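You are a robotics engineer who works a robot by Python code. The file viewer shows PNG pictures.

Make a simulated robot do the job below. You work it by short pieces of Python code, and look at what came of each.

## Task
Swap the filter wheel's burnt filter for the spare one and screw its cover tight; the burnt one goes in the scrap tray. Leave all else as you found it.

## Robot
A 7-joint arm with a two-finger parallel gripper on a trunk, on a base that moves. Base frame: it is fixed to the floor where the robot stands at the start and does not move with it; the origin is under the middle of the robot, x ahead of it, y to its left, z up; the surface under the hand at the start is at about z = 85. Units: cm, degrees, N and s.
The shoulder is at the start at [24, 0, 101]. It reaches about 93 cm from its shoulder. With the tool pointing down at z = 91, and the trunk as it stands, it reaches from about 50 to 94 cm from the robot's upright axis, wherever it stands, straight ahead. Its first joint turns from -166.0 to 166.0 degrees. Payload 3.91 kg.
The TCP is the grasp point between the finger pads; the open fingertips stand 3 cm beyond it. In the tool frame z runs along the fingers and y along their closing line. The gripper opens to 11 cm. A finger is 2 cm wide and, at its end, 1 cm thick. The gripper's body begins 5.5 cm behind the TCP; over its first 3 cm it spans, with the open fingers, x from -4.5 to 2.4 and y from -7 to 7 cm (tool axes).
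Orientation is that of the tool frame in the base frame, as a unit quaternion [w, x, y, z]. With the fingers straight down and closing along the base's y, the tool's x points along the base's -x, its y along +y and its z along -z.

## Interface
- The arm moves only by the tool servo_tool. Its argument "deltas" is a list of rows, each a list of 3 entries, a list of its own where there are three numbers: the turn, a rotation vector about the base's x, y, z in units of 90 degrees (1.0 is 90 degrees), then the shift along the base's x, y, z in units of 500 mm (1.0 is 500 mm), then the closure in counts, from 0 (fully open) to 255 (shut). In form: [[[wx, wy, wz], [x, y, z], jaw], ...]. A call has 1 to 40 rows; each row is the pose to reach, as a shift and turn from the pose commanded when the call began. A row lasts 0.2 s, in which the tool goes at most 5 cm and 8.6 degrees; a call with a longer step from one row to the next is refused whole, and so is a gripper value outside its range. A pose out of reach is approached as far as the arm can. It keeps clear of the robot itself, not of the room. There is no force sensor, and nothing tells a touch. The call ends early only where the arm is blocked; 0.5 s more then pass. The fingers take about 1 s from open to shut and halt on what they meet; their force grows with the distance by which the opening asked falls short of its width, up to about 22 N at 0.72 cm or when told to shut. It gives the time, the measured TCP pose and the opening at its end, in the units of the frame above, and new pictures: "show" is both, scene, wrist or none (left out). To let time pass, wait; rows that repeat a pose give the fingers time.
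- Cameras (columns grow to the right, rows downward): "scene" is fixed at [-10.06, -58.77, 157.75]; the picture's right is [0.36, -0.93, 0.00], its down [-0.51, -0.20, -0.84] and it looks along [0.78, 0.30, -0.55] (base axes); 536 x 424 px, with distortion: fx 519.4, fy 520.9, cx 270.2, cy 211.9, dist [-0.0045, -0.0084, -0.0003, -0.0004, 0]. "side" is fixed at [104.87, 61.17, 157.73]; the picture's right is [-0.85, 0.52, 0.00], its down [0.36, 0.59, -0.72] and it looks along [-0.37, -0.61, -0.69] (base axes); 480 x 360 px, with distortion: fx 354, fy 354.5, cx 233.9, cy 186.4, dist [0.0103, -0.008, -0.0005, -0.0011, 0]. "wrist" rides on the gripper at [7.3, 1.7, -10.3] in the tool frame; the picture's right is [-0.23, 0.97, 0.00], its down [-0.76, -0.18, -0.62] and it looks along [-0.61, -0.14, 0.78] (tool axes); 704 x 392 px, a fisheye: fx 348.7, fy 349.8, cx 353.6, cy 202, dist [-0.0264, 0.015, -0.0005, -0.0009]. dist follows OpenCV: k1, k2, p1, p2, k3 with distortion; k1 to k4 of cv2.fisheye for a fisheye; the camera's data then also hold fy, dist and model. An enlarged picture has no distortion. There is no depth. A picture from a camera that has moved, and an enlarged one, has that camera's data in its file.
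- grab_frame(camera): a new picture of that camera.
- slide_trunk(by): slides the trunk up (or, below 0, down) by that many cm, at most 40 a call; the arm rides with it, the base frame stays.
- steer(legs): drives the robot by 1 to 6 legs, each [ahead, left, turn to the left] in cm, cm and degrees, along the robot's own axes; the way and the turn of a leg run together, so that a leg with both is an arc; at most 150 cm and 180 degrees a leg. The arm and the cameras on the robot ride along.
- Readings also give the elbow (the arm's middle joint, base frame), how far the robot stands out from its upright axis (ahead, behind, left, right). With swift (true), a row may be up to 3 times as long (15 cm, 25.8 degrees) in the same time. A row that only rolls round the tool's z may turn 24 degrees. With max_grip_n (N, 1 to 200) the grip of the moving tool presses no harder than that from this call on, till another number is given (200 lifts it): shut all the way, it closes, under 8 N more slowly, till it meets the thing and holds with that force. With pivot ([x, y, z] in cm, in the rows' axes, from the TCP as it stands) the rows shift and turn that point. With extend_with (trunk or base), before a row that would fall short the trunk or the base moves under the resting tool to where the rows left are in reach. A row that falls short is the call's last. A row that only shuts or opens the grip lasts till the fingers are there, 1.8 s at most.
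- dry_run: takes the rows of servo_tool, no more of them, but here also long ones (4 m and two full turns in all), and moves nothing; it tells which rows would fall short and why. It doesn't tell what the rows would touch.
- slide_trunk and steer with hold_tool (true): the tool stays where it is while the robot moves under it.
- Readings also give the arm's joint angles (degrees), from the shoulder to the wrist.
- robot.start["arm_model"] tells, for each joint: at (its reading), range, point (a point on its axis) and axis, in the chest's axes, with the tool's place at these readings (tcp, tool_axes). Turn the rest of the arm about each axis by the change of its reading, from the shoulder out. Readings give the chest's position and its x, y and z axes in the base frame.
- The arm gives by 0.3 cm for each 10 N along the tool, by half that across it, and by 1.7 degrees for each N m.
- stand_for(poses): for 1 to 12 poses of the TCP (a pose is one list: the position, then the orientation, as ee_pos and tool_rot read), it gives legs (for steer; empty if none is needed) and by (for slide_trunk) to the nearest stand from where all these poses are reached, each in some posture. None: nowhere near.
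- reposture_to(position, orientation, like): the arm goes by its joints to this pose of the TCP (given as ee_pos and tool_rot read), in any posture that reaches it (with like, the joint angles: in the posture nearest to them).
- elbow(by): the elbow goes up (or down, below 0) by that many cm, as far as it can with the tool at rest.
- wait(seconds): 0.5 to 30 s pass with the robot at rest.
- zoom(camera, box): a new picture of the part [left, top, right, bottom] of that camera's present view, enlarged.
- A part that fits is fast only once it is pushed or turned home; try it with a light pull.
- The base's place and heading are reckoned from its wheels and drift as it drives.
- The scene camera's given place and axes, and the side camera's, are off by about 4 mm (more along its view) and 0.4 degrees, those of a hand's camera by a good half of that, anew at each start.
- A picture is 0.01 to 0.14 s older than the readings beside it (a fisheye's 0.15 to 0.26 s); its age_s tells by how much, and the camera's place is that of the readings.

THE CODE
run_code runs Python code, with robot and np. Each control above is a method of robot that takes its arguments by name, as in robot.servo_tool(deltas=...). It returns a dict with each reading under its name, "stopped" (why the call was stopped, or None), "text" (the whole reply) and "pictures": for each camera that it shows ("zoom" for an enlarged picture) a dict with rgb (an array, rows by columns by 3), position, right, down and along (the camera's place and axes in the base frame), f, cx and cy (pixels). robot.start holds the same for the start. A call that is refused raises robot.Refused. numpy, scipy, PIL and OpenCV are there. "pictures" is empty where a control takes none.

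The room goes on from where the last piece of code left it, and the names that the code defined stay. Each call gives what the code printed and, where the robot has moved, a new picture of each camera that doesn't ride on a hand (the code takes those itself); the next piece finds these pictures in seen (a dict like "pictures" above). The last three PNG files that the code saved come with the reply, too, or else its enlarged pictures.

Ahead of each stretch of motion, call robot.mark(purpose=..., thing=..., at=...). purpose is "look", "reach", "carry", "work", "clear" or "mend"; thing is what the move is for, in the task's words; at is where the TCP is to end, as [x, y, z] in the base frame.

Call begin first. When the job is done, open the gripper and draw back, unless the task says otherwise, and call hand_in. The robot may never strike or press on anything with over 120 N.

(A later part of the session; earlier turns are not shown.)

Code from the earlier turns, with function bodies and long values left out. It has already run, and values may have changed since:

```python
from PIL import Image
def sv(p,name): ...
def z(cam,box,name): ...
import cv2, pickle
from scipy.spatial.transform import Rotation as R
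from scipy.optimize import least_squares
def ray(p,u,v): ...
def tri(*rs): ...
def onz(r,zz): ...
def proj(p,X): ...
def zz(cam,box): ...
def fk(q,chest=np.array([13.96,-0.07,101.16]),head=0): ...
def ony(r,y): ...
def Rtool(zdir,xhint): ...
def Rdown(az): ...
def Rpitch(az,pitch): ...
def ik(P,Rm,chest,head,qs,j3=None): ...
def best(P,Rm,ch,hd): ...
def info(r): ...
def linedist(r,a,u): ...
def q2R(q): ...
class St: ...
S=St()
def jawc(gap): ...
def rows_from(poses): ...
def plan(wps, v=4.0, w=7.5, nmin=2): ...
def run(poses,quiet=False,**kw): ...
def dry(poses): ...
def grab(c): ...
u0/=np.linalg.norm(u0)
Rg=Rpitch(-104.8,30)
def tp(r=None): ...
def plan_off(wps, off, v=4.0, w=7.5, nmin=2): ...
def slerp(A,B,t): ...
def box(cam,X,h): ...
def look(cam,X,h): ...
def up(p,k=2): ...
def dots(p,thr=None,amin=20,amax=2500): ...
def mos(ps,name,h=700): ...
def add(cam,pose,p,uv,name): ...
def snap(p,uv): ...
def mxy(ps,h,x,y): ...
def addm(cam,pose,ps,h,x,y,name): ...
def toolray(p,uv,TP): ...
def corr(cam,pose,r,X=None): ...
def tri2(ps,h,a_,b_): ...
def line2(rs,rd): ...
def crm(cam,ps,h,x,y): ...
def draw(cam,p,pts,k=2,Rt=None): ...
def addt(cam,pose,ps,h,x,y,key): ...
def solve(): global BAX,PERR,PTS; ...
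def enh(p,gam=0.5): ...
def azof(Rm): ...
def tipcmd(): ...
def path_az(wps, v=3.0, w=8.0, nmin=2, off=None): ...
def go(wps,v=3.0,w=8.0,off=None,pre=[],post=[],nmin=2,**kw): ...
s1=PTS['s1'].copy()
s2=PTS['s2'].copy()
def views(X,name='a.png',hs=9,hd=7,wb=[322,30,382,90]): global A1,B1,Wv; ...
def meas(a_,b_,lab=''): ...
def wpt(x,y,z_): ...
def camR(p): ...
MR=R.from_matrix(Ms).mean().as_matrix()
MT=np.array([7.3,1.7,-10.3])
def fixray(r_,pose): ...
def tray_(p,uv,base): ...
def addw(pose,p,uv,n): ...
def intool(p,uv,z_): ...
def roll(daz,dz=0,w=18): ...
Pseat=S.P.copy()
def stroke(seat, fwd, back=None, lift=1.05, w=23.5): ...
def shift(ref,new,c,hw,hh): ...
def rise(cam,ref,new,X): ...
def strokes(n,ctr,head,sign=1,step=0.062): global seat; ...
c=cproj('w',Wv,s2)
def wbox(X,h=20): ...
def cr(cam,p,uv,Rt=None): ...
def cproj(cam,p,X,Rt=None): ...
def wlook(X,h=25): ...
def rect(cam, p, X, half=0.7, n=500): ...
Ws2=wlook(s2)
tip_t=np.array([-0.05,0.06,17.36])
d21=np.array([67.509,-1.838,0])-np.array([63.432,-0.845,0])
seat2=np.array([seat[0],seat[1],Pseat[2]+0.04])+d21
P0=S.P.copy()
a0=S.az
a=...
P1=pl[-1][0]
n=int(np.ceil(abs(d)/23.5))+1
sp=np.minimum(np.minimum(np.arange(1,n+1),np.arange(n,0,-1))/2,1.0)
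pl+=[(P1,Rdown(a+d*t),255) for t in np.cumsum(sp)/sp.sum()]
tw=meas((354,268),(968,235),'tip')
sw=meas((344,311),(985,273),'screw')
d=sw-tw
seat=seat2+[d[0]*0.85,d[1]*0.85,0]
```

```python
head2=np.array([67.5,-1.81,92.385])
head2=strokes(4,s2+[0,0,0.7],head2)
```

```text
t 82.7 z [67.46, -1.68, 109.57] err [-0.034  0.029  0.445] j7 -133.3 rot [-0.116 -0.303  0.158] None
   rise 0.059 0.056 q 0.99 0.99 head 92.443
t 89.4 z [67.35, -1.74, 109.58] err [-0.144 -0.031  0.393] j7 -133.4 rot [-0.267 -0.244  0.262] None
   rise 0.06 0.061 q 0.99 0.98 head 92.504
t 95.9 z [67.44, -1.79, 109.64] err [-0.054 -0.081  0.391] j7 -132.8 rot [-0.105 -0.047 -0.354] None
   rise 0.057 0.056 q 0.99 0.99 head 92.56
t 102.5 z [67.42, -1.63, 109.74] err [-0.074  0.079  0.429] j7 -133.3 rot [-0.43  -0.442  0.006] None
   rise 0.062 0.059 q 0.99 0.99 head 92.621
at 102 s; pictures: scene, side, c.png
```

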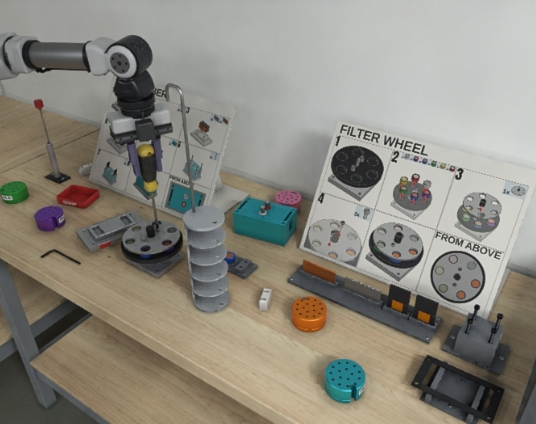

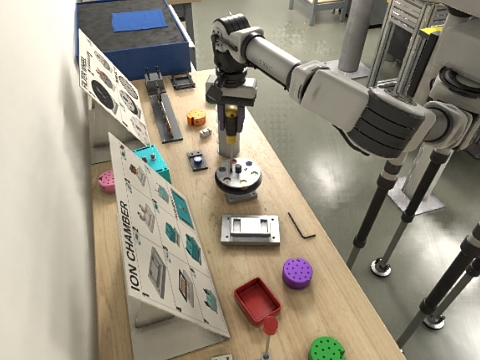

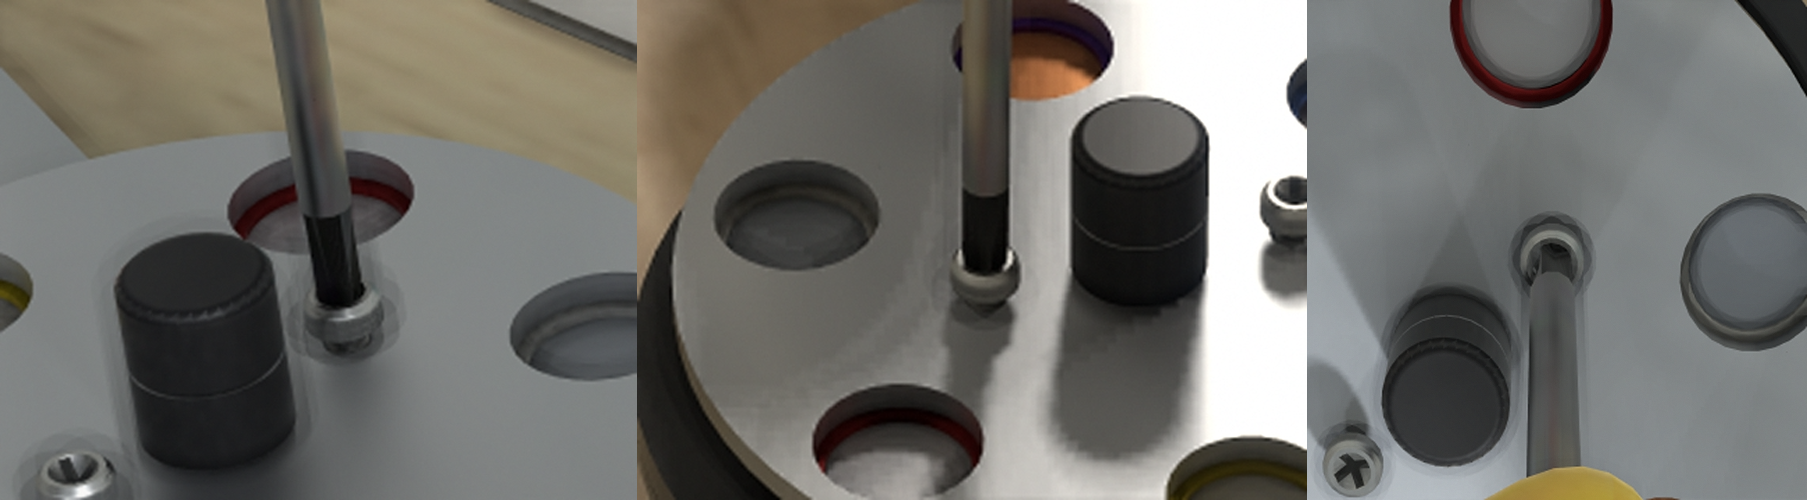

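```python
seat=seat+[0,0,0.04]
head2=strokes(1,s2+[0,0,0.7],head2)
```

```text
t 109.1 z [67.46, -1.72, 109.72] err [-0.034 -0.011  0.307] j7 -133.2 rot [-0.058 -0.151  0.309] None
   rise 0.038 -0.005 q 0.99 0.98 head 92.638
at 109 s; pictures: scene, side, c.png
```

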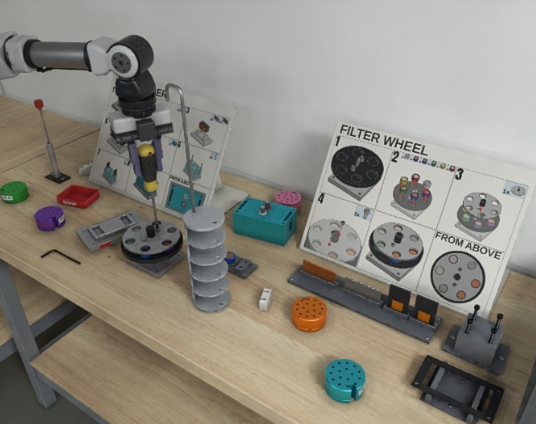

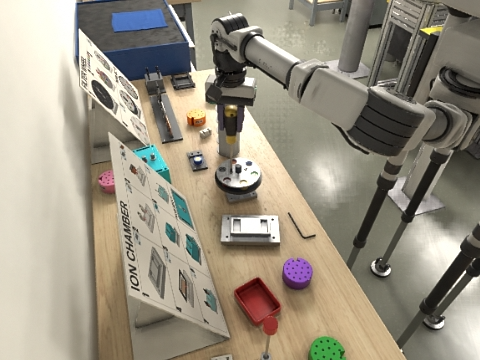

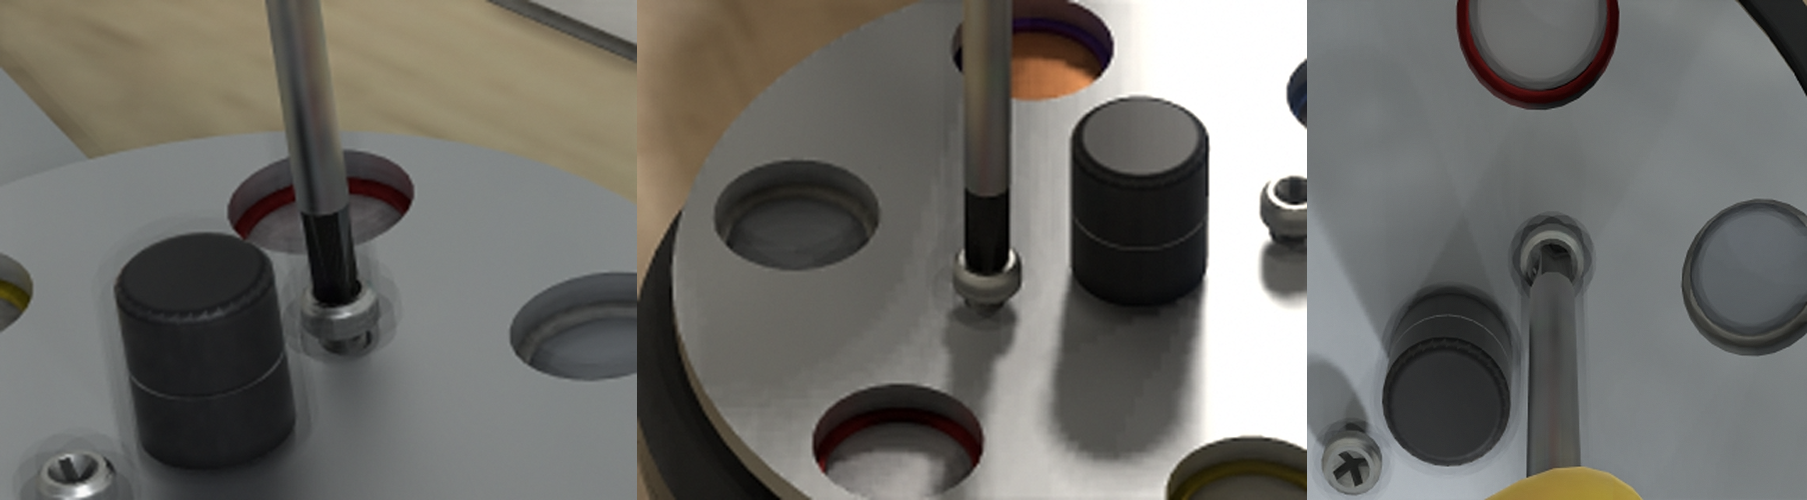

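```python
tip0=np.array([63.65,38.95,84.95])
robot.mark(purpose='carry',thing='screwdriver',at=[68.0,55.6,87.3])
t0=tipcmd();print(t0)
wps=[(t0+[0,0,1.6],Rpitch(48,90),255),(t0+[0,0.3,3.6],Rpitch(42,90),255),([66,10,96.5],Rpitch(-10,86),255),([64.5,24,94.5],Rpitch(-65,65),255),([63.7,36.5,88.5],Rpitch(-100,36),255),(tip0+[0,0,0.5],Rg,255)]
pl=plan_off(wps,tip_t,v=4,w=8)
dry(pl)
for P,Rm_,j in pl[::2]: print(P,P+Rm_@tip_t,P+Rm_@np.array([10.5,1.7,-12]))
```

```text
[67.505 -1.787 92.053]
25 every row is in reach
[ 67.494  -1.709 110.744] [67.505 -1.787 93.384] [ 75.783   4.956 122.744]
[ 67.321  -0.797 113.244] [67.463 -0.841 95.884] [ 76.734   3.935 125.333]
[ 66.59    2.17  113.626] [67.082  2.143 96.273] [ 76.664   4.191 125.938]
[ 65.673   6.286 113.796] [66.506  6.183 96.456] [ 75.659   5.518 126.319]
[ 64.808  10.428 113.817] [65.986 10.121 96.5  ] [ 73.94    7.028 126.552]
[ 63.267  15.498 113.422] [65.561 13.693 96.309] [ 70.329  10.869 127.055]
[ 62.161  20.851 112.558] [65.143 17.339 95.821] [ 66.853  15.605 126.967]
[ 61.563  26.395 111.337] [64.757 21.089 95.119] [ 63.757  21.186 126.343]
[ 61.653  32.417 109.706] [64.421 24.988 94.261] [ 61.688  28.306 125.205]
[ 62.774  39.584 106.657] [64.096 29.248 92.772] [ 61.911  38.235 122.613]
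[ 64.503  46.136 102.488] [63.823 33.537 90.563] [ 63.305  47.708 118.401]
[66.621 51.382 97.435] [63.679 37.333 87.671] [ 65.783  55.698 112.856]
[67.542 53.446 94.173] [63.65 38.95 85.45] [ 67.212  58.852 109.267]
at 109 s; pictures: scene, side
```

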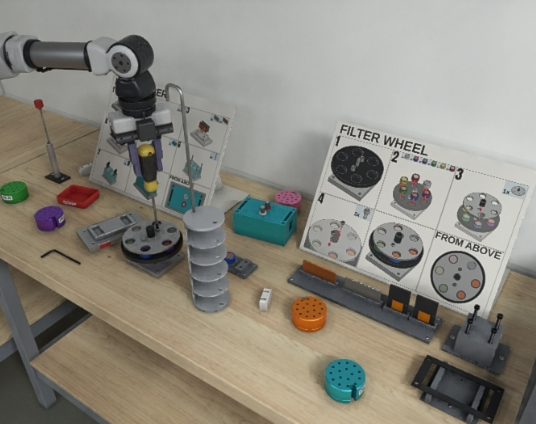

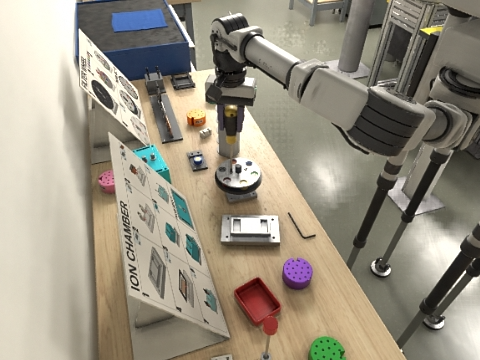

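```python
pl=[(S.P+[0,0,0.25],S.R,255)]+pl
r=run(pl)
hdir=np.array([u0[0],u0[1],0]);hdir/=np.linalg.norm(hdir)
def laydown(zend=87.2):
    tipz=84.85;L=17.36;a1=np.arcsin((zend-tipz)/L)
    out=[]
    for t in [0,0.06,0.18,0.34,0.5,0.66,0.8,0.92,0.98,1]:
        a=np.radians(30)+(a1-np.radians(30))*t
        out.append((np.array([tip0[0],tip0[1],tipz])+L*(np.cos(a)*hdir+np.array([0,0,np.sin(a)])),Rg,255))
    return out
if not r['stopped']:
    r=run(laydown(),max_grip_n=4)
sv(grab('wrist'),'a.png');sv(zz('side',[325,270,425,360]),'b.png');sv(zz('wrist',[250,20,450,260]),'c.png')
```

```text
t 114.6 pos [67.69, 53.39, 94.23] rot [-0.396, -0.529, 0.685, -0.306] gap 3.34 stop None
  q [-82.3, 76.9, 86.7, 76.6, 45.1, 107.5, 100.3] elbow [36.53, 63.47, 105.2] chest [18.07, 29.37, 113.2] base [4.12, 29.44, -0.5]
  err [ 0.148 -0.056  0.057] [-0.077  0.005  0.163]
t 117.1 pos [67.95, 55.66, 87.42] rot [-0.397, -0.528, 0.686, -0.305] gap 3.18 stop None
  q [-79.1, 75.5, 93.6, 66.5, 47.2, 107.0, 111.3] elbow [38.56, 62.78, 103.9] chest [18.02, 29.36, 113.15] base [4.12, 29.44, -0.5]
  err [-0.082  0.077  0.22 ] [-0.069  0.064 -0.056]
at 117 s; pictures: scene, side, a.png, b.png, c.png
```

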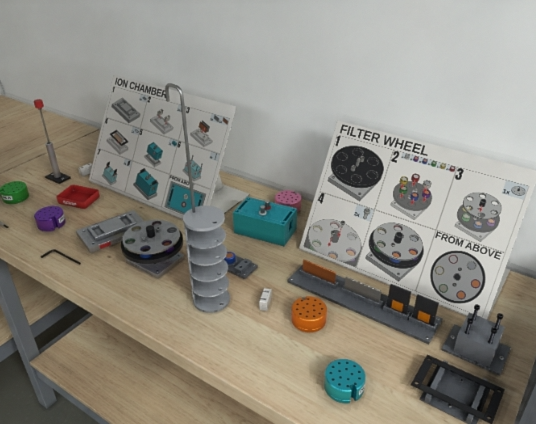

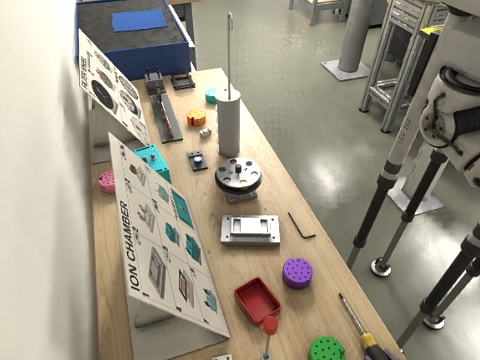

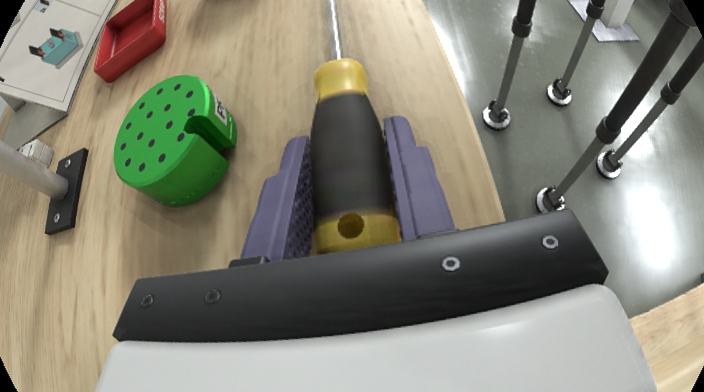

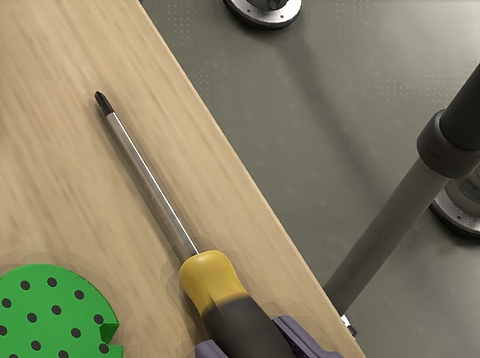

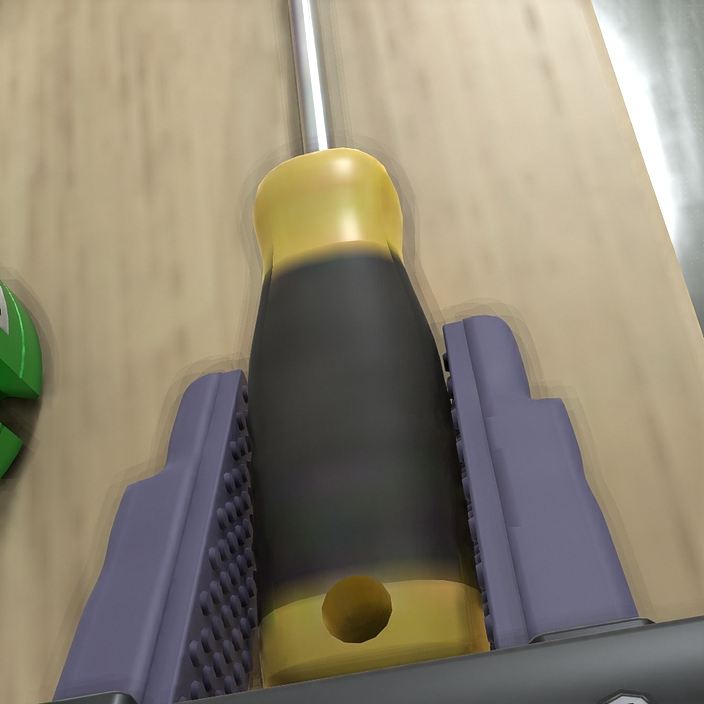

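```python
robot.mark(purpose='clear',thing='screwdriver',at=[68.5,57.5,92])
r=run([(S.P,S.R,jawc(3.6)),(S.P,S.R,jawc(3.6)),(S.P,S.R,jawc(5))])
sv(zz('wrist',[250,20,450,260]),'c.png')
kn=PTS['knob']
A1=look('scene',kn-[0,0,1.3],12);B1=look('side',kn-[0,0,1.3],10);mos([A1,B1],'a.png',700);AW,BW=A1,B1
AH=look('scene',[69.8,-19.5,86.5],14);BH=look('side',[69.8,-19.5,86.5],11);mos([AH,BH],'b.png',700)
```

```text
t 118.3 pos [68.11, 55.66, 87.34] rot [-0.397, -0.528, 0.686, -0.306] gap 4.94 stop None
  q [-79.0, 75.4, 93.5, 66.2, 47.1, 107.1, 111.4] elbow [38.56, 62.78, 103.9] chest [18.06, 29.44, 113.17] base [4.13, 29.44, -0.5]
  err [0.078 0.077 0.14 ] [-0.148  0.004 -0.011]
at 118 s; pictures: scene, side, c.png, a.png, b.png
```

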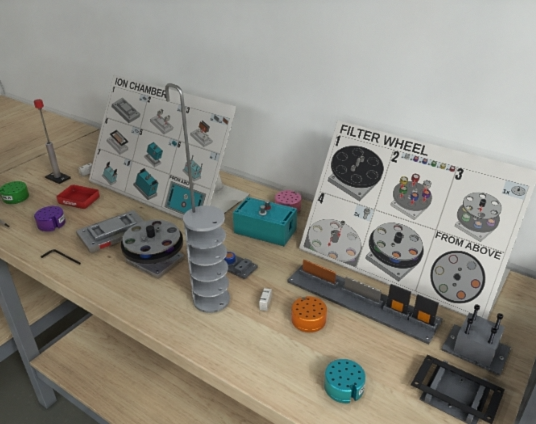

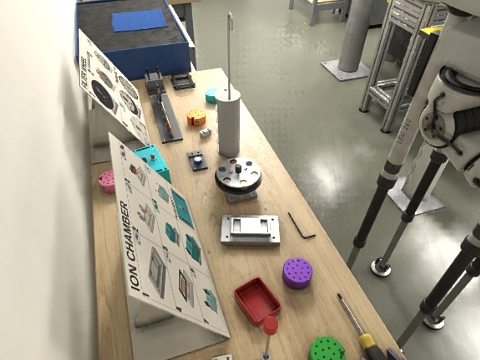

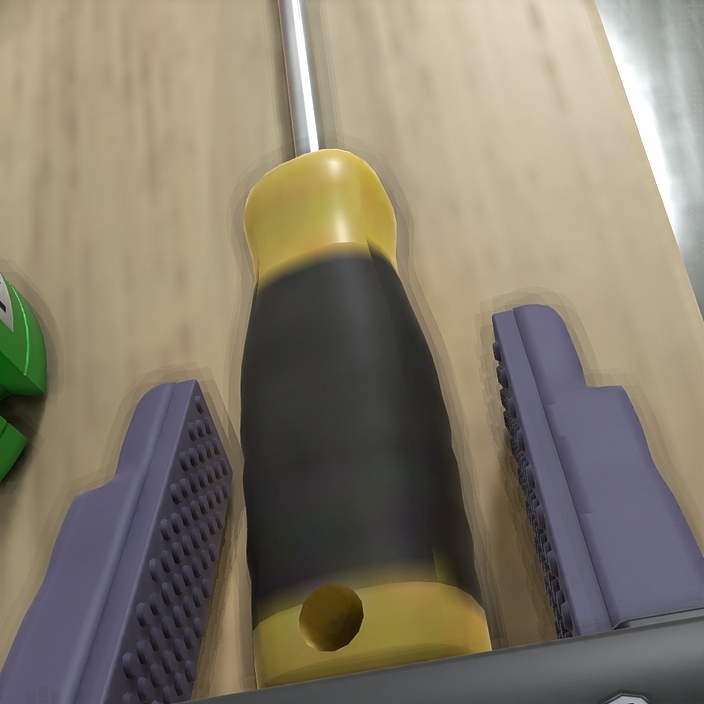

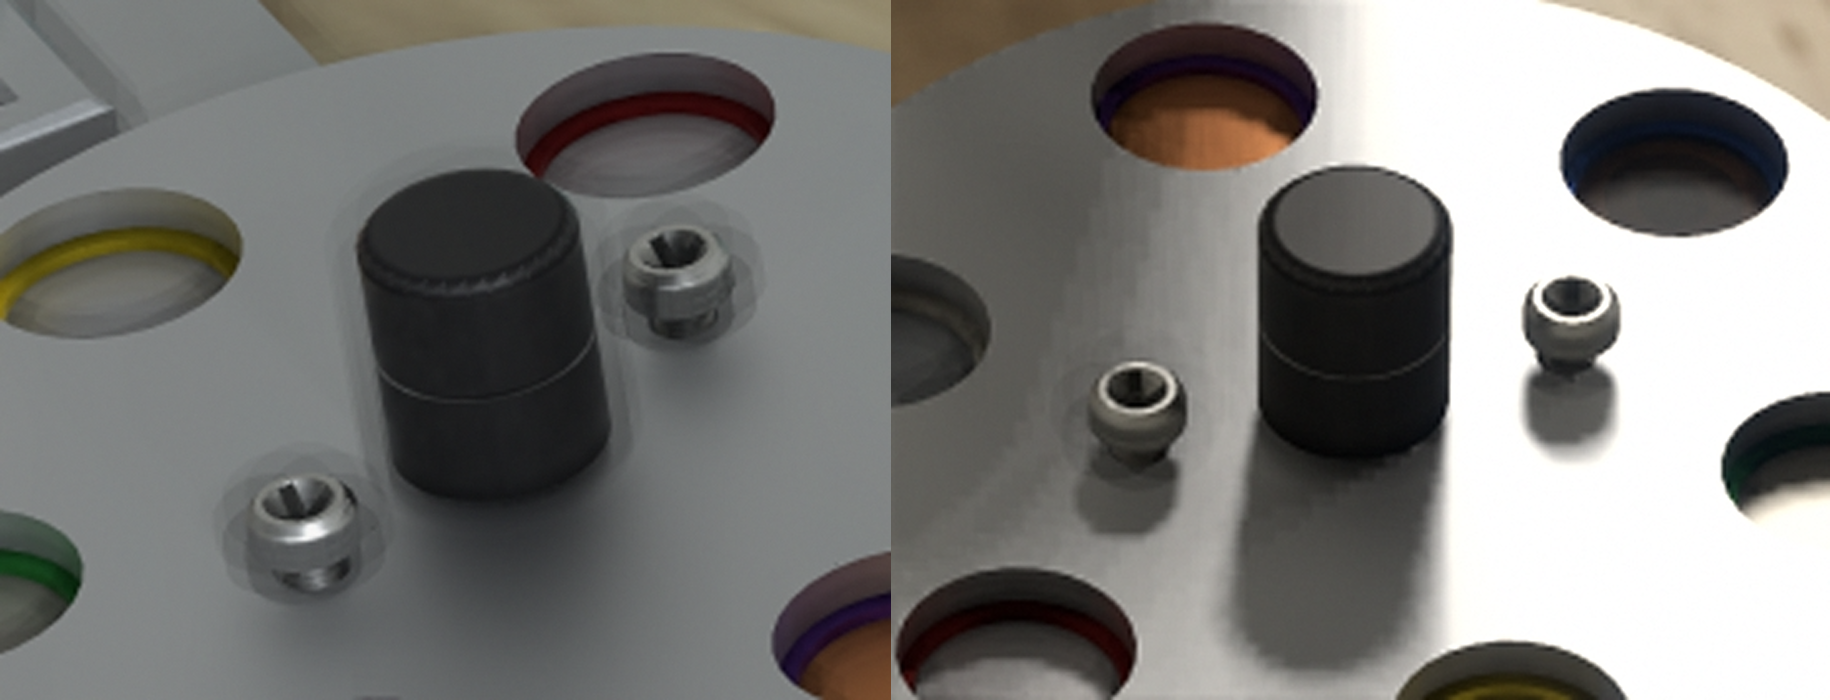

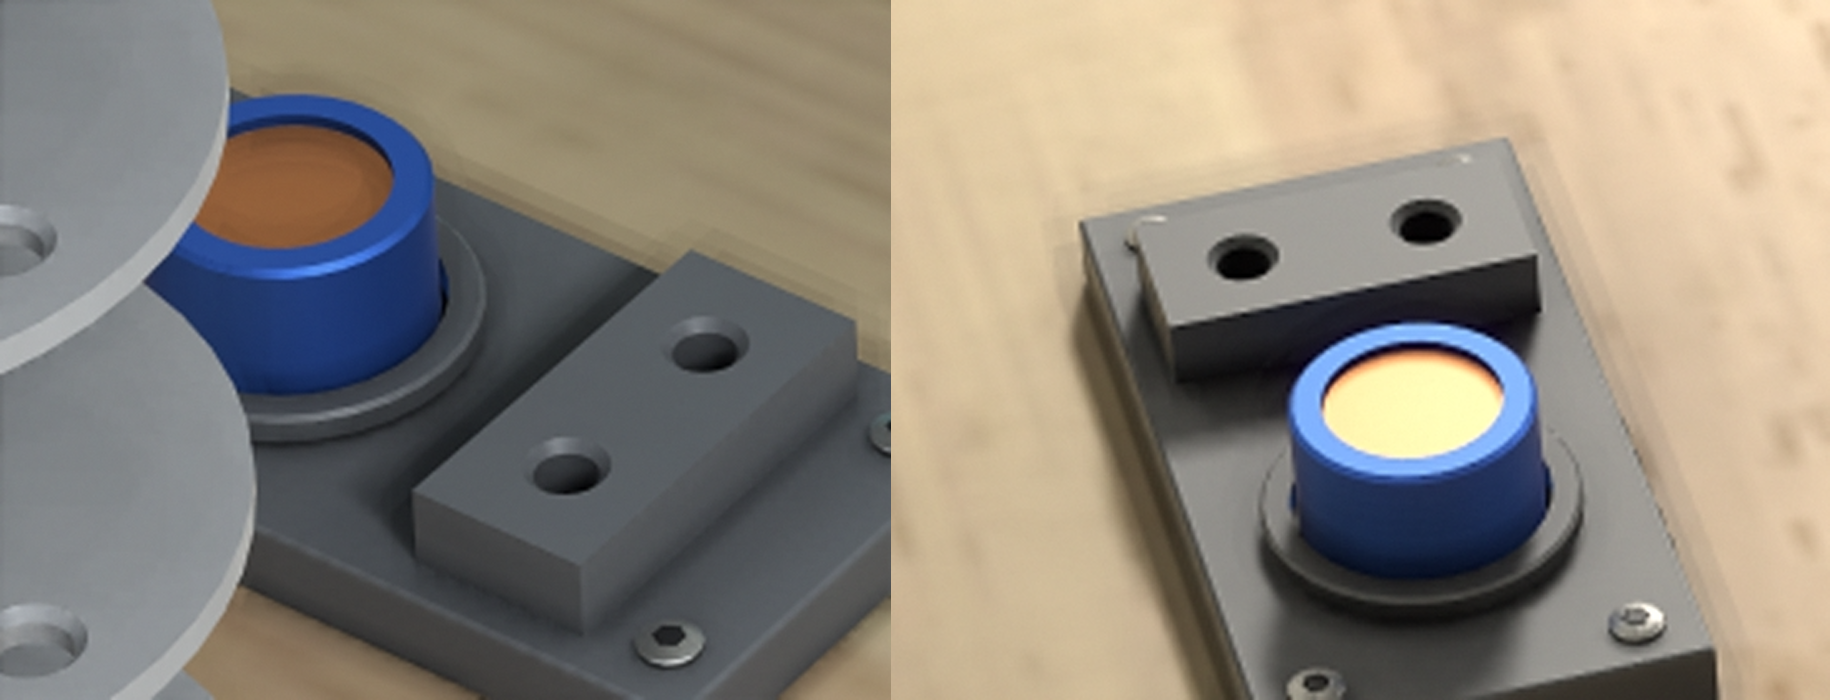

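```python
def m2(ps,h,a_,b_,lab=''):
    x=tri2(ps,h,a_,b_);print(lab,x[0],x[1]);return x[0]
n1=m2([AW,BW],700,(302,497),(1571,296),'near head');n2=m2([AW,BW],700,(675,247),(1137,385),'far head')
kt=m2([AW,BW],700,(468,220),(1355,220),'knob')
wred=m2([AW,BW],700,(646,125),(1017,647),'red window')
print('blue',onz(crm('d',[AW,BW],700,1674,162),wred[2]),'purple',onz(crm('d',[AW,BW],700,1204,97),wred[2]))
h1=m2([AH,BH],700,(568,466),(1426,221),'hole1');h2=m2([AH,BH],700,(706,345),(1244,257),'hole2')
sp_=m2([AH,BH],700,(288,181),(1413,399),'spare top')
def wid(cam,ps,h,a_,b_,z_): return np.linalg.norm(onz(crm(cam,ps,h,*a_),z_)-onz(crm(cam,ps,h,*b_),z_))
print('hole chamfer',wid('s',[AH,BH],700,(525,468),(611,464),h1[2]),'bore',wid('s',[AH,BH],700,(533,475),(599,472),h1[2]))
print('spare dia',wid('d',[AH,BH],700,(1289,408),(1538,400),sp_[2]),'knob dia',wid('d',[AW,BW],700,(1258,230),(1453,230),kt[2]),'head dia',wid('d',[AW,BW],700,(1088,410),(1187,410),92.5),'shank',wid('s',[AW,BW],700,(281,575),(349,570),92))
print('block corner bottom',m2([AH,BH],700,(416,556),(1540,309)))
```

```text
near head [63.398 -0.815 92.629] [0.0, 0.0]
far head [67.499 -1.827 92.654] [0.0, 0.0]
knob [65.467 -1.317 94.129] [0.01, 0.01]
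red window [69.856 -0.022 91.936] [0.01, 0.01]
blue [61.079 -2.586 91.936] purple [64.413 -5.746 91.936]
hole1 [ 68.462 -20.834  86.528] [0.0, 0.0]
hole2 [ 70.396 -21.299  86.53 ] [0.01, 0.01]
spare top [ 70.321 -17.382  87.322] [0.0, 0.0]
hole chamfer 0.7379234881359656 bore 0.5658653410819678
spare dia 2.5786252256560696 knob dia 1.7877354822158875 head dia 0.9140078213434861 shank 0.5428707891432812
 [ 67.724 -19.706  85.784] [0.01, 0.01]
block corner bottom [ 67.724 -19.706  85.784]
at 118 s; pictures: none, as the robot has not moved
```

```python
AZ=np.degrees(np.arctan2(s2[1]-s1[1],s2[0]-s1[0]));print(AZ)
xh=Rdown(AZ)[:,0];yh=Rdown(AZ)[:,1]
G1=n1-0.2*xh;G1[2]=94.95
robot.mark(purpose='reach',thing='near cover screw',at=list(map(float,G1)))
P0=S.P.copy()
pl=plan([(P0+[0.15,0.6,4],Rg,jawc(5)),([66.5,36,99],Rpitch(-65,60),jawc(3.5)),([63.6,6,100.5],Rpitch(-18,87),jawc(2.2)),(G1+[0,0,3.2],Rdown(AZ),jawc(2.2)),(G1+[0,0,1.2],Rdown(AZ),jawc(2.2))],w=8)
r=run(pl);S.az=AZ
def fingers(gap,P_=None,R_=None):
    if P_ is None: P_,R_=tp()
    return [P_+R_@np.array([x,y,3]) for x in(-1,1) for y in(-gap/2,gap/2)]
def views2(X,hs=14,hd=11,hw=45,name='a.png',pts=[]):
    global A1,B1,Wv
    A1=look('scene',X,hs);B1=look('side',X,hd);Wv=wlook(X,hw)
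    mos([draw('s',A1,pts),draw('d',B1,pts),draw('w',Wv,pts,1)],name,500)
views2(n1+[0,0,0.3],pts=fingers(2.2)+[n1])
```

```text
-13.423091442883676
t 122.8 pos [63.04, -0.75, 96.19] rot [-0.001, 0.993, -0.116, -0.001] gap 2.28 stop None
  q [-15.3, 106.9, 96.1, 111.5, 76.1, 78.6, -80.9] elbow [62.28, 34.91, 123.3] chest [18.13, 29.35, 113.03] base [4.12, 29.44, -0.5]
  err [-0.164  0.019  0.04 ] [0.127 0.1   0.097]
at 123 s; pictures: scene, side, a.png
```

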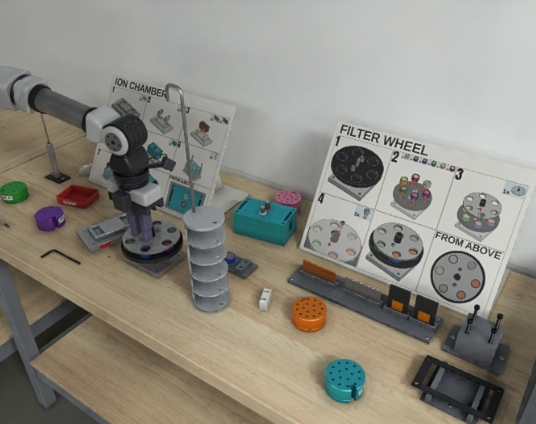

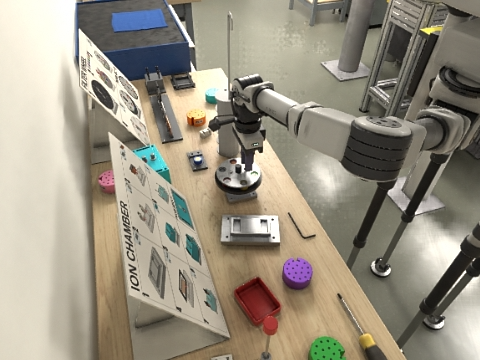

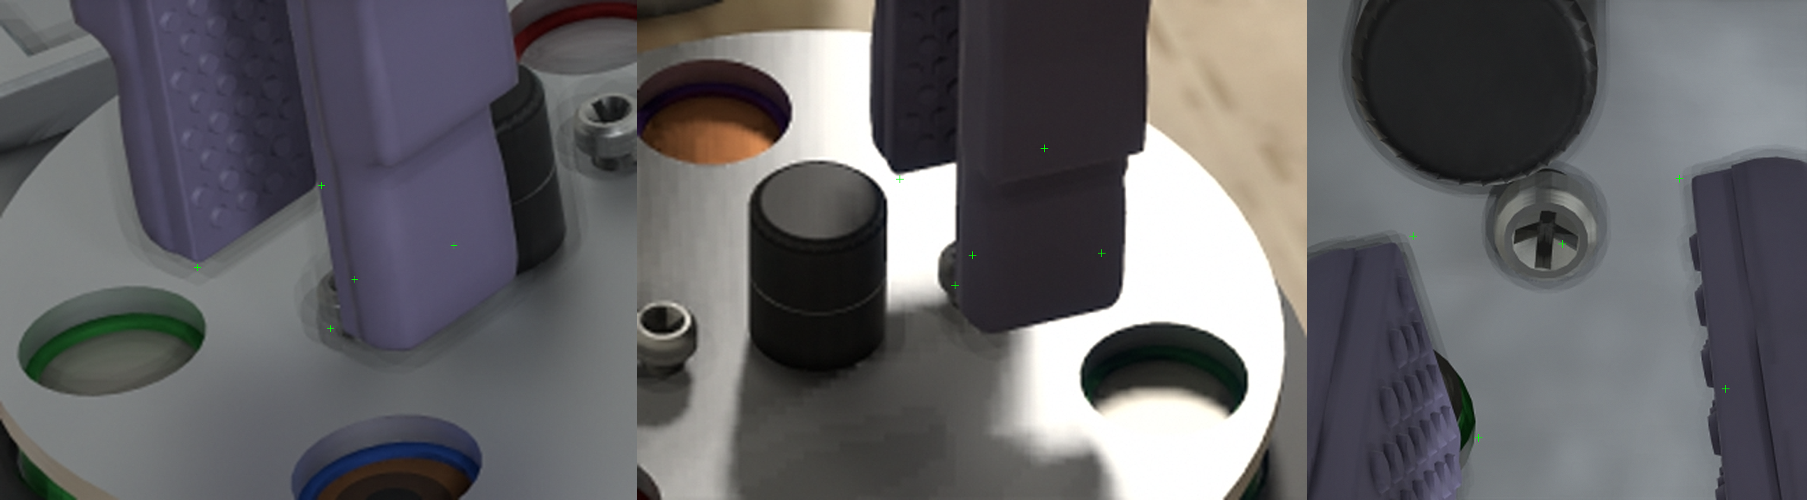

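```python
def wtool(x,y,zt,h=500):
    p,uv=mxy([A1,B1,Wv],h,x,y);o,d=corr('w',np.eye(3),(MT.copy(),MR@camR(p.get('base',p)).T@ray(p,*uv)[1]));return o+d*(zt-o[2])/d[2]
st=wtool(1547,240,tp()[0][2]-n1[2]);print('screw in tool',st)
d=S.R@np.array([st[0]-0.25,st[1],0])
G=S.P+d;G[2]=95.0;print(G)
r=run([(S.P+d*0.8+[0,0,-0.3],S.R,jawc(2.0)),(G+[0,0,0.35],S.R,jawc(1.8)),(G,S.R,jawc(1.6)),(G,S.R,255)],max_grip_n=10)
views2(n1+[0,0,0.1],pts=fingers(r['finger_gap'])+[n1])
```

```text
screw in tool [ 0.434 -0.128  3.561]
[63.413 -0.687 95.   ]
t 124.6 pos [63.33, -0.77, 95.11] rot [-0.001, 0.993, -0.116, -0.001] gap 0.83 stop None
  q [-15.1, 106.1, 97.3, 111.3, 77.2, 77.8, -80.9] elbow [62.55, 34.69, 122.66] chest [18.13, 29.34, 113.02] base [4.12, 29.44, -0.5]
  err [-0.083 -0.083  0.11 ] [0.127 0.1   0.097]
at 125 s; pictures: scene, side, a.png
```

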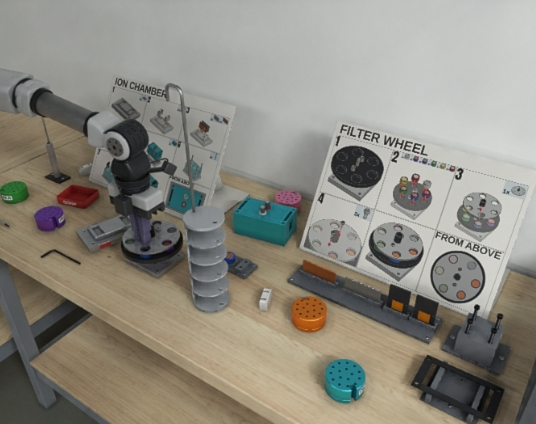

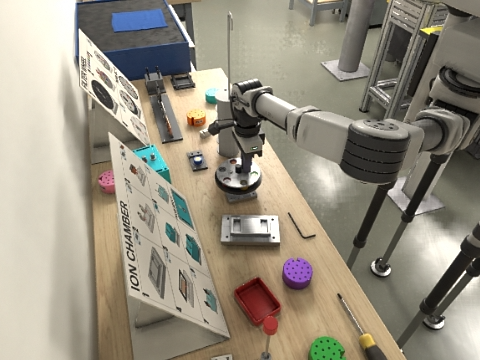

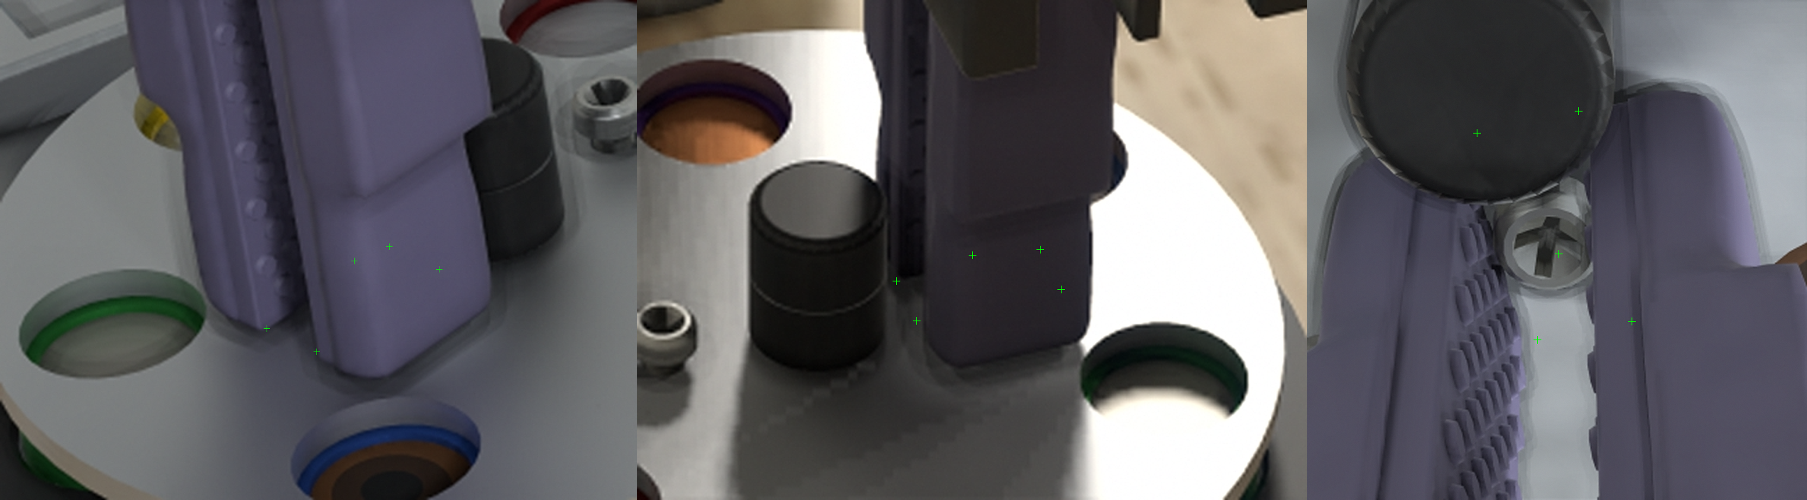

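```python
GN=S.P.copy();print('head in tool',wtool(1547,247,tp()[0][2]-n1[2]))
robot.mark(purpose='carry',thing='near cover screw',at=[70.1,-21.2,89.9])
r=run([(GN+[0,0,d],S.R,255) for d in (0.15,0.5,1.1,2.0,3.0,3.7,4.0)])
Pm,Rm=tp();views2(Pm+[0.2,0,-3.3],pts=fingers(r['finger_gap']))
AC=look('scene',[58.5,-19,105],24);BC=look('side',[58.5,-19,105],20);mos([AC,BC],'b.png',500)
W_h=wlook(s1-[0,0,0.39],30);sv(W_h,'c.png')
```

```text
head in tool [ 0.157 -0.041  2.481]
t 126.4 pos [63.41, -0.89, 99.03] rot [0.0, 0.993, -0.116, -0.001] gap 0.83 stop None
  q [-15.8, 108.8, 93.3, 110.3, 73.1, 80.8, -79.6] elbow [61.92, 35.15, 124.73] chest [18.14, 29.34, 113.02] base [4.12, 29.44, -0.5]
  err [-0.003 -0.203  0.03 ] [0.013 0.114 0.097]
at 126 s; pictures: scene, side, a.png, b.png, c.png
```

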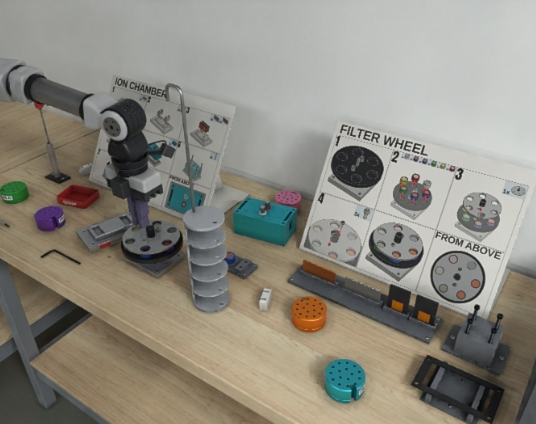

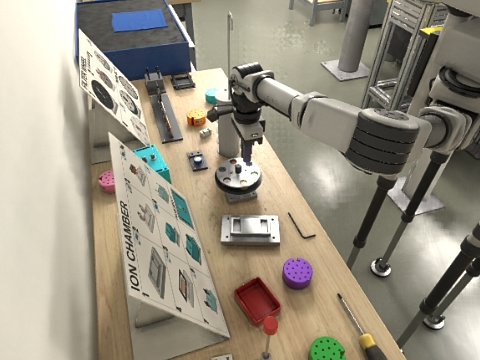

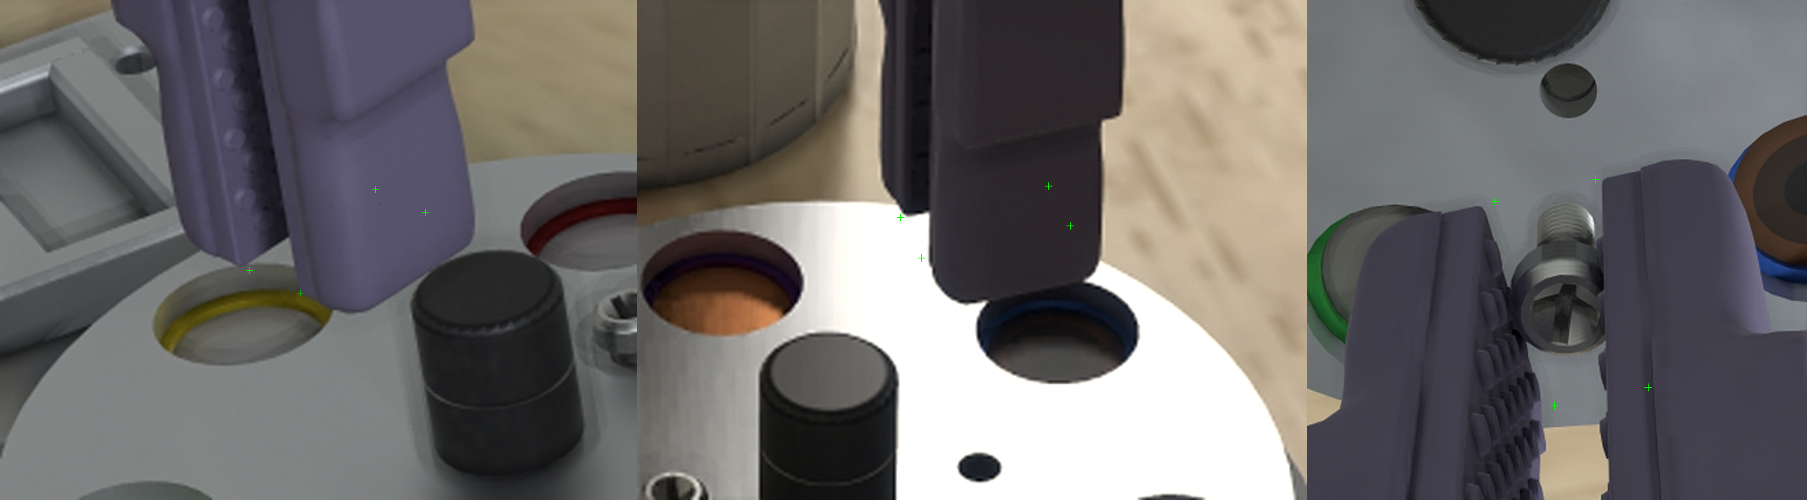

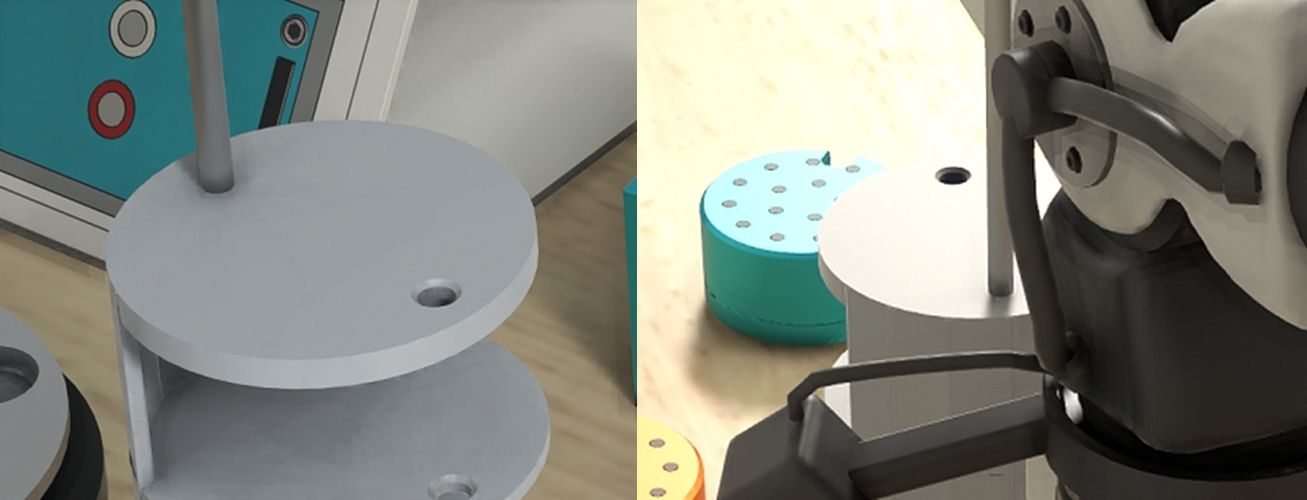

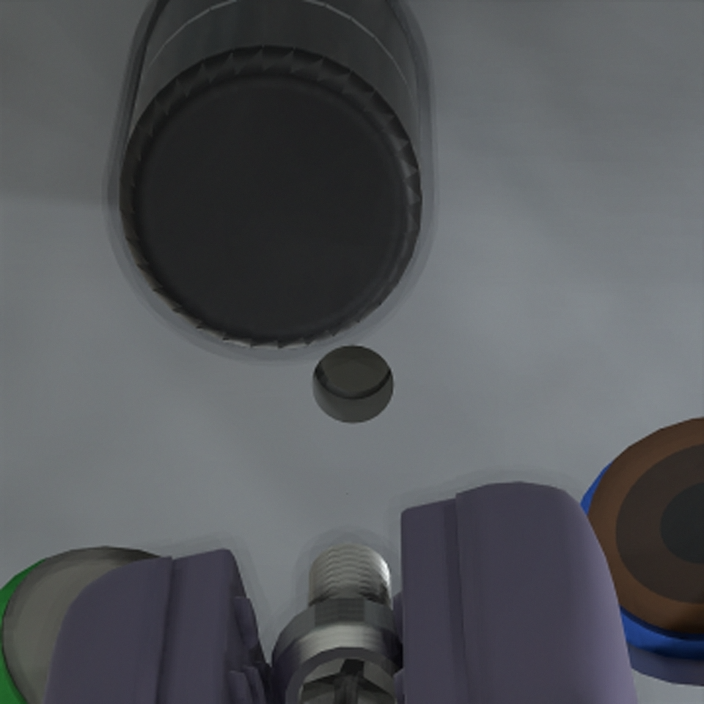

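```python
hd=wtool(1565,313,2.48);print('head',hd)
def wt(p,uv,zt):
    o,d=corr('w',np.eye(3),(MT.copy(),MR@camR(p.get('base',p)).T@ray(p,*uv)[1]));return o+d*(zt-o[2])/d[2]
for zt in (3.6,3.7,3.8,3.9,4.0): print(zt,wt(W_h,(349,546),zt),np.linalg.norm(wt(W_h,(309,585),zt)-wt(W_h,(390,585),zt)))
zt=Pm[2]-91.94
print('hole',wt(W_h,(353,384),zt),np.linalg.norm(wt(W_h,(313,384),zt)-wt(W_h,(394,384),zt)),Pm+Rm@wt(W_h,(353,384),zt))
print('hole from side',onz(crm('d',[A1,B1],500,979,467),91.94))
ch=m2([AC,BC],500,(436,292),(953,175),'cane hole');print('rod',m2([AC,BC],500,(216,186),(1001,291)))
e=np.array([onz(crm('s',[AC,BC],500,*xy),ch[2]) for xy in[(107,250),(340,120),(538,228),(300,358),(470,150),(170,165)]]+[onz(crm('d',[AC,BC],500,*xy),ch[2]) for xy in[(818,232),(960,317)]])
s_=least_squares(lambda x:np.linalg.norm(e[:,:2]-x[:2],axis=1)-x[2],[58,-19,3.5]);print(s_.x,s_.fun)
```

```text
head [ 0.163 -0.031  2.48 ]
3.6 [0.542 0.061 3.6  ] 0.482325642113797
3.7 [0.493 0.049 3.7  ] 0.48574496367103687
3.8 [0.444 0.036 3.8  ] 0.4891642852282753
3.9 [0.395 0.023 3.9  ] 0.49258360678551516
4.0 [0.345 0.011 4.   ] 0.49600292834275367
hole [ 0.037 -0.056  7.09 ] 0.5712515184103049 [63.444 -0.843 91.94 ]
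hole from side [63.458 -0.792 91.94 ]
cane hole [ 57.556 -21.394 105.26 ] [0.03, 0.03]
 [ 59.258 -16.268 105.233] [0.04, 0.04]
rod [ 59.258 -16.268 105.233]
[ 58.406 -18.754   3.722] [-0.01   0.025  0.03  -0.01  -0.125  0.01   0.07   0.011]
at 126 s; pictures: none, as the robot has not moved
```

```python
def segd(a,b,c,d):
    t=np.linspace(0,1,60)[:,None];X=a+(b-a)*t;Y=c+(d-c)*t
    return np.linalg.norm(X[:,None]-Y[None],axis=2).min()
ROD=[(np.array([59.2,-16.4,105]),np.array([59.1,-16.5,128.5])),(np.array([59.1,-16.5,128.8]),np.array([60.3,-13,128.8])),(np.array([60.3,-13,128.8]),np.array([60.3,-13,125.7]))]
def clr(q,ch,hd=0.45):
    p,r_,pts,axs=fk(np.array(q),np.array(ch),hd)
    return round(min(segd(pts[4]-axs[4]*10,pts[5],*s) for s in ROD),1),round(min(segd(pts[5]-axs[5]*5,pts[5]+axs[5]*5,*s) for s in ROD),1),np.round(pts[3])
ch_=np.array(S.last['chest position']);qn=np.array(S.last['joint angles'])
print(fk(qn,ch_,0.45)[0],S.last['ee_pos'])
for P in ([68.8,-6,99],[69,-13,97],[68.6,-19,93],[68.3,-20.8,89.7]):
    for j3 in (85,100,115,130):
        q,e=ik(np.array(P),Rdown(AZ),ch_,0.45,qn,j3);print(P,j3,np.round(q),round(e,2),clr(q,ch_))
```

```text
[63.887 -0.131 99.07 ] [63.41, -0.89, 99.03]
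[68.8, -6, 99] 85 [ -6.  95.  85.  94.  85.  95. -75.] 0.0 (np.float64(12.6), np.float64(9.9), array([ 64.,  30., 116.]))
[68.8, -6, 99] 100 [ -5. 110. 100.  94.  70.  79. -71.] 0.0 (np.float64(12.6), np.float64(9.7), array([ 62.,  29., 125.]))
[68.8, -6, 99] 115 [ -0. 123. 115.  94.  55.  67. -65.] 0.0 (np.float64(12.6), np.float64(9.3), array([ 59.,  27., 132.]))
[68.8, -6, 99] 130 [  1. 124. 117.  93.  54.  67. -64.] 0.36 (np.float64(12.8), np.float64(9.4), array([ 59.,  26., 132.]))
[69, -13, 97] 85 [  6.  91.  85.  82.  89.  95. -74.] 0.0 (np.float64(10.4), np.float64(5.8), array([ 64.,  23., 114.]))
[69, -13, 97] 100 [  6. 104. 100.  82.  74.  82. -72.] 0.0 (np.float64(10.4), np.float64(5.7), array([ 63.,  22., 121.]))
[69, -13, 97] 115 [ 10. 115. 115.  82.  60.  72. -67.] 0.0 (np.float64(10.4), np.float64(5.6), array([ 60.,  21., 127.]))
[69, -13, 97] 130 [ 16. 124. 130.  82.  45.  64. -60.] 0.01 (np.float64(10.4), np.float64(5.5), array([ 57.,  18., 131.]))
[68.6, -19, 93] 85 [ 16.  87.  85.  70.  95.  94. -71.] 0.0 (np.float64(9.2), np.float64(5.4), array([ 62.,  16., 111.]))
[68.6, -19, 93] 100 [ 16.  97. 100.  70.  80.  83. -71.] 0.0 (np.float64(9.1), np.float64(5.4), array([ 62.,  16., 117.]))
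[68.6, -19, 93] 115 [ 19. 107. 115.  70.  65.  74. -68.] 0.0 (np.float64(8.9), np.float64(5.6), array([ 60.,  15., 122.]))
[68.6, -19, 93] 130 [ 25. 115. 130.  70.  50.  66. -63.] 0.0 (np.float64(8.5), np.float64(5.9), array([ 58.,  13., 126.]))
[68.3, -20.8, 89.7] 85 [ 19.  84.  85.  66.  98.  92. -70.] 0.0 (np.float64(8.6), np.float64(6.4), array([ 61.,  15., 109.]))
[68.3, -20.8, 89.7] 100 [ 20.  93. 100.  66.  83.  82. -70.] 0.0 (np.float64(8.6), np.float64(6.4), array([ 61.,  14., 115.]))
[68.3, -20.8, 89.7] 115 [ 22. 102. 115.  66.  68.  73. -68.] 0.0 (np.float64(8.4), np.float64(6.6), array([ 60.,  13., 119.]))
[68.3, -20.8, 89.7] 130 [ 27. 110. 130.  66.  52.  66. -63.] 0.0 (np.float64(7.9), np.float64(7.0), array([ 58.,  11., 123.]))
at 126 s; pictures: none, as the robot has not moved
```

```python
e_t=np.array([0.17,-0.03,3.86]);Rz=Rdown(AZ)
def over(hole,e_t,h): return hole+[0,0,h]-Rz@e_t
H1=over(h1,e_t,0.45)+[0.05,0.05,-0.08]
robot.mark(purpose='carry',thing='near cover screw',at=list(map(float,over(h1,e_t,-0.6))))
r=run(plan([([68.6,-6.5,99],Rz,255),([69.0,-16,95.5],Rz,255),(H1+[0.1,0.2,1.5],Rz,255),(H1,Rz,255)],v=3.2))
views2(h1+[0,0,0.3],hw=32)
```

```text
t 128.9 pos [68.36, -20.78, 90.93] rot [-0.001, 0.993, -0.116, 0.001] gap 0.83 stop None
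  q [18.9, 96.8, 103.5, 65.9, 78.3, 80.7, -70.1] elbow [60.72, 14.34, 116.48] chest [18.13, 29.34, 113.02] base [4.12, 29.44, -0.5]
  err [ 0.021 -0.007  0.172] [ 0.1   -0.127  0.097]
at 129 s; pictures: scene, side, a.png
```

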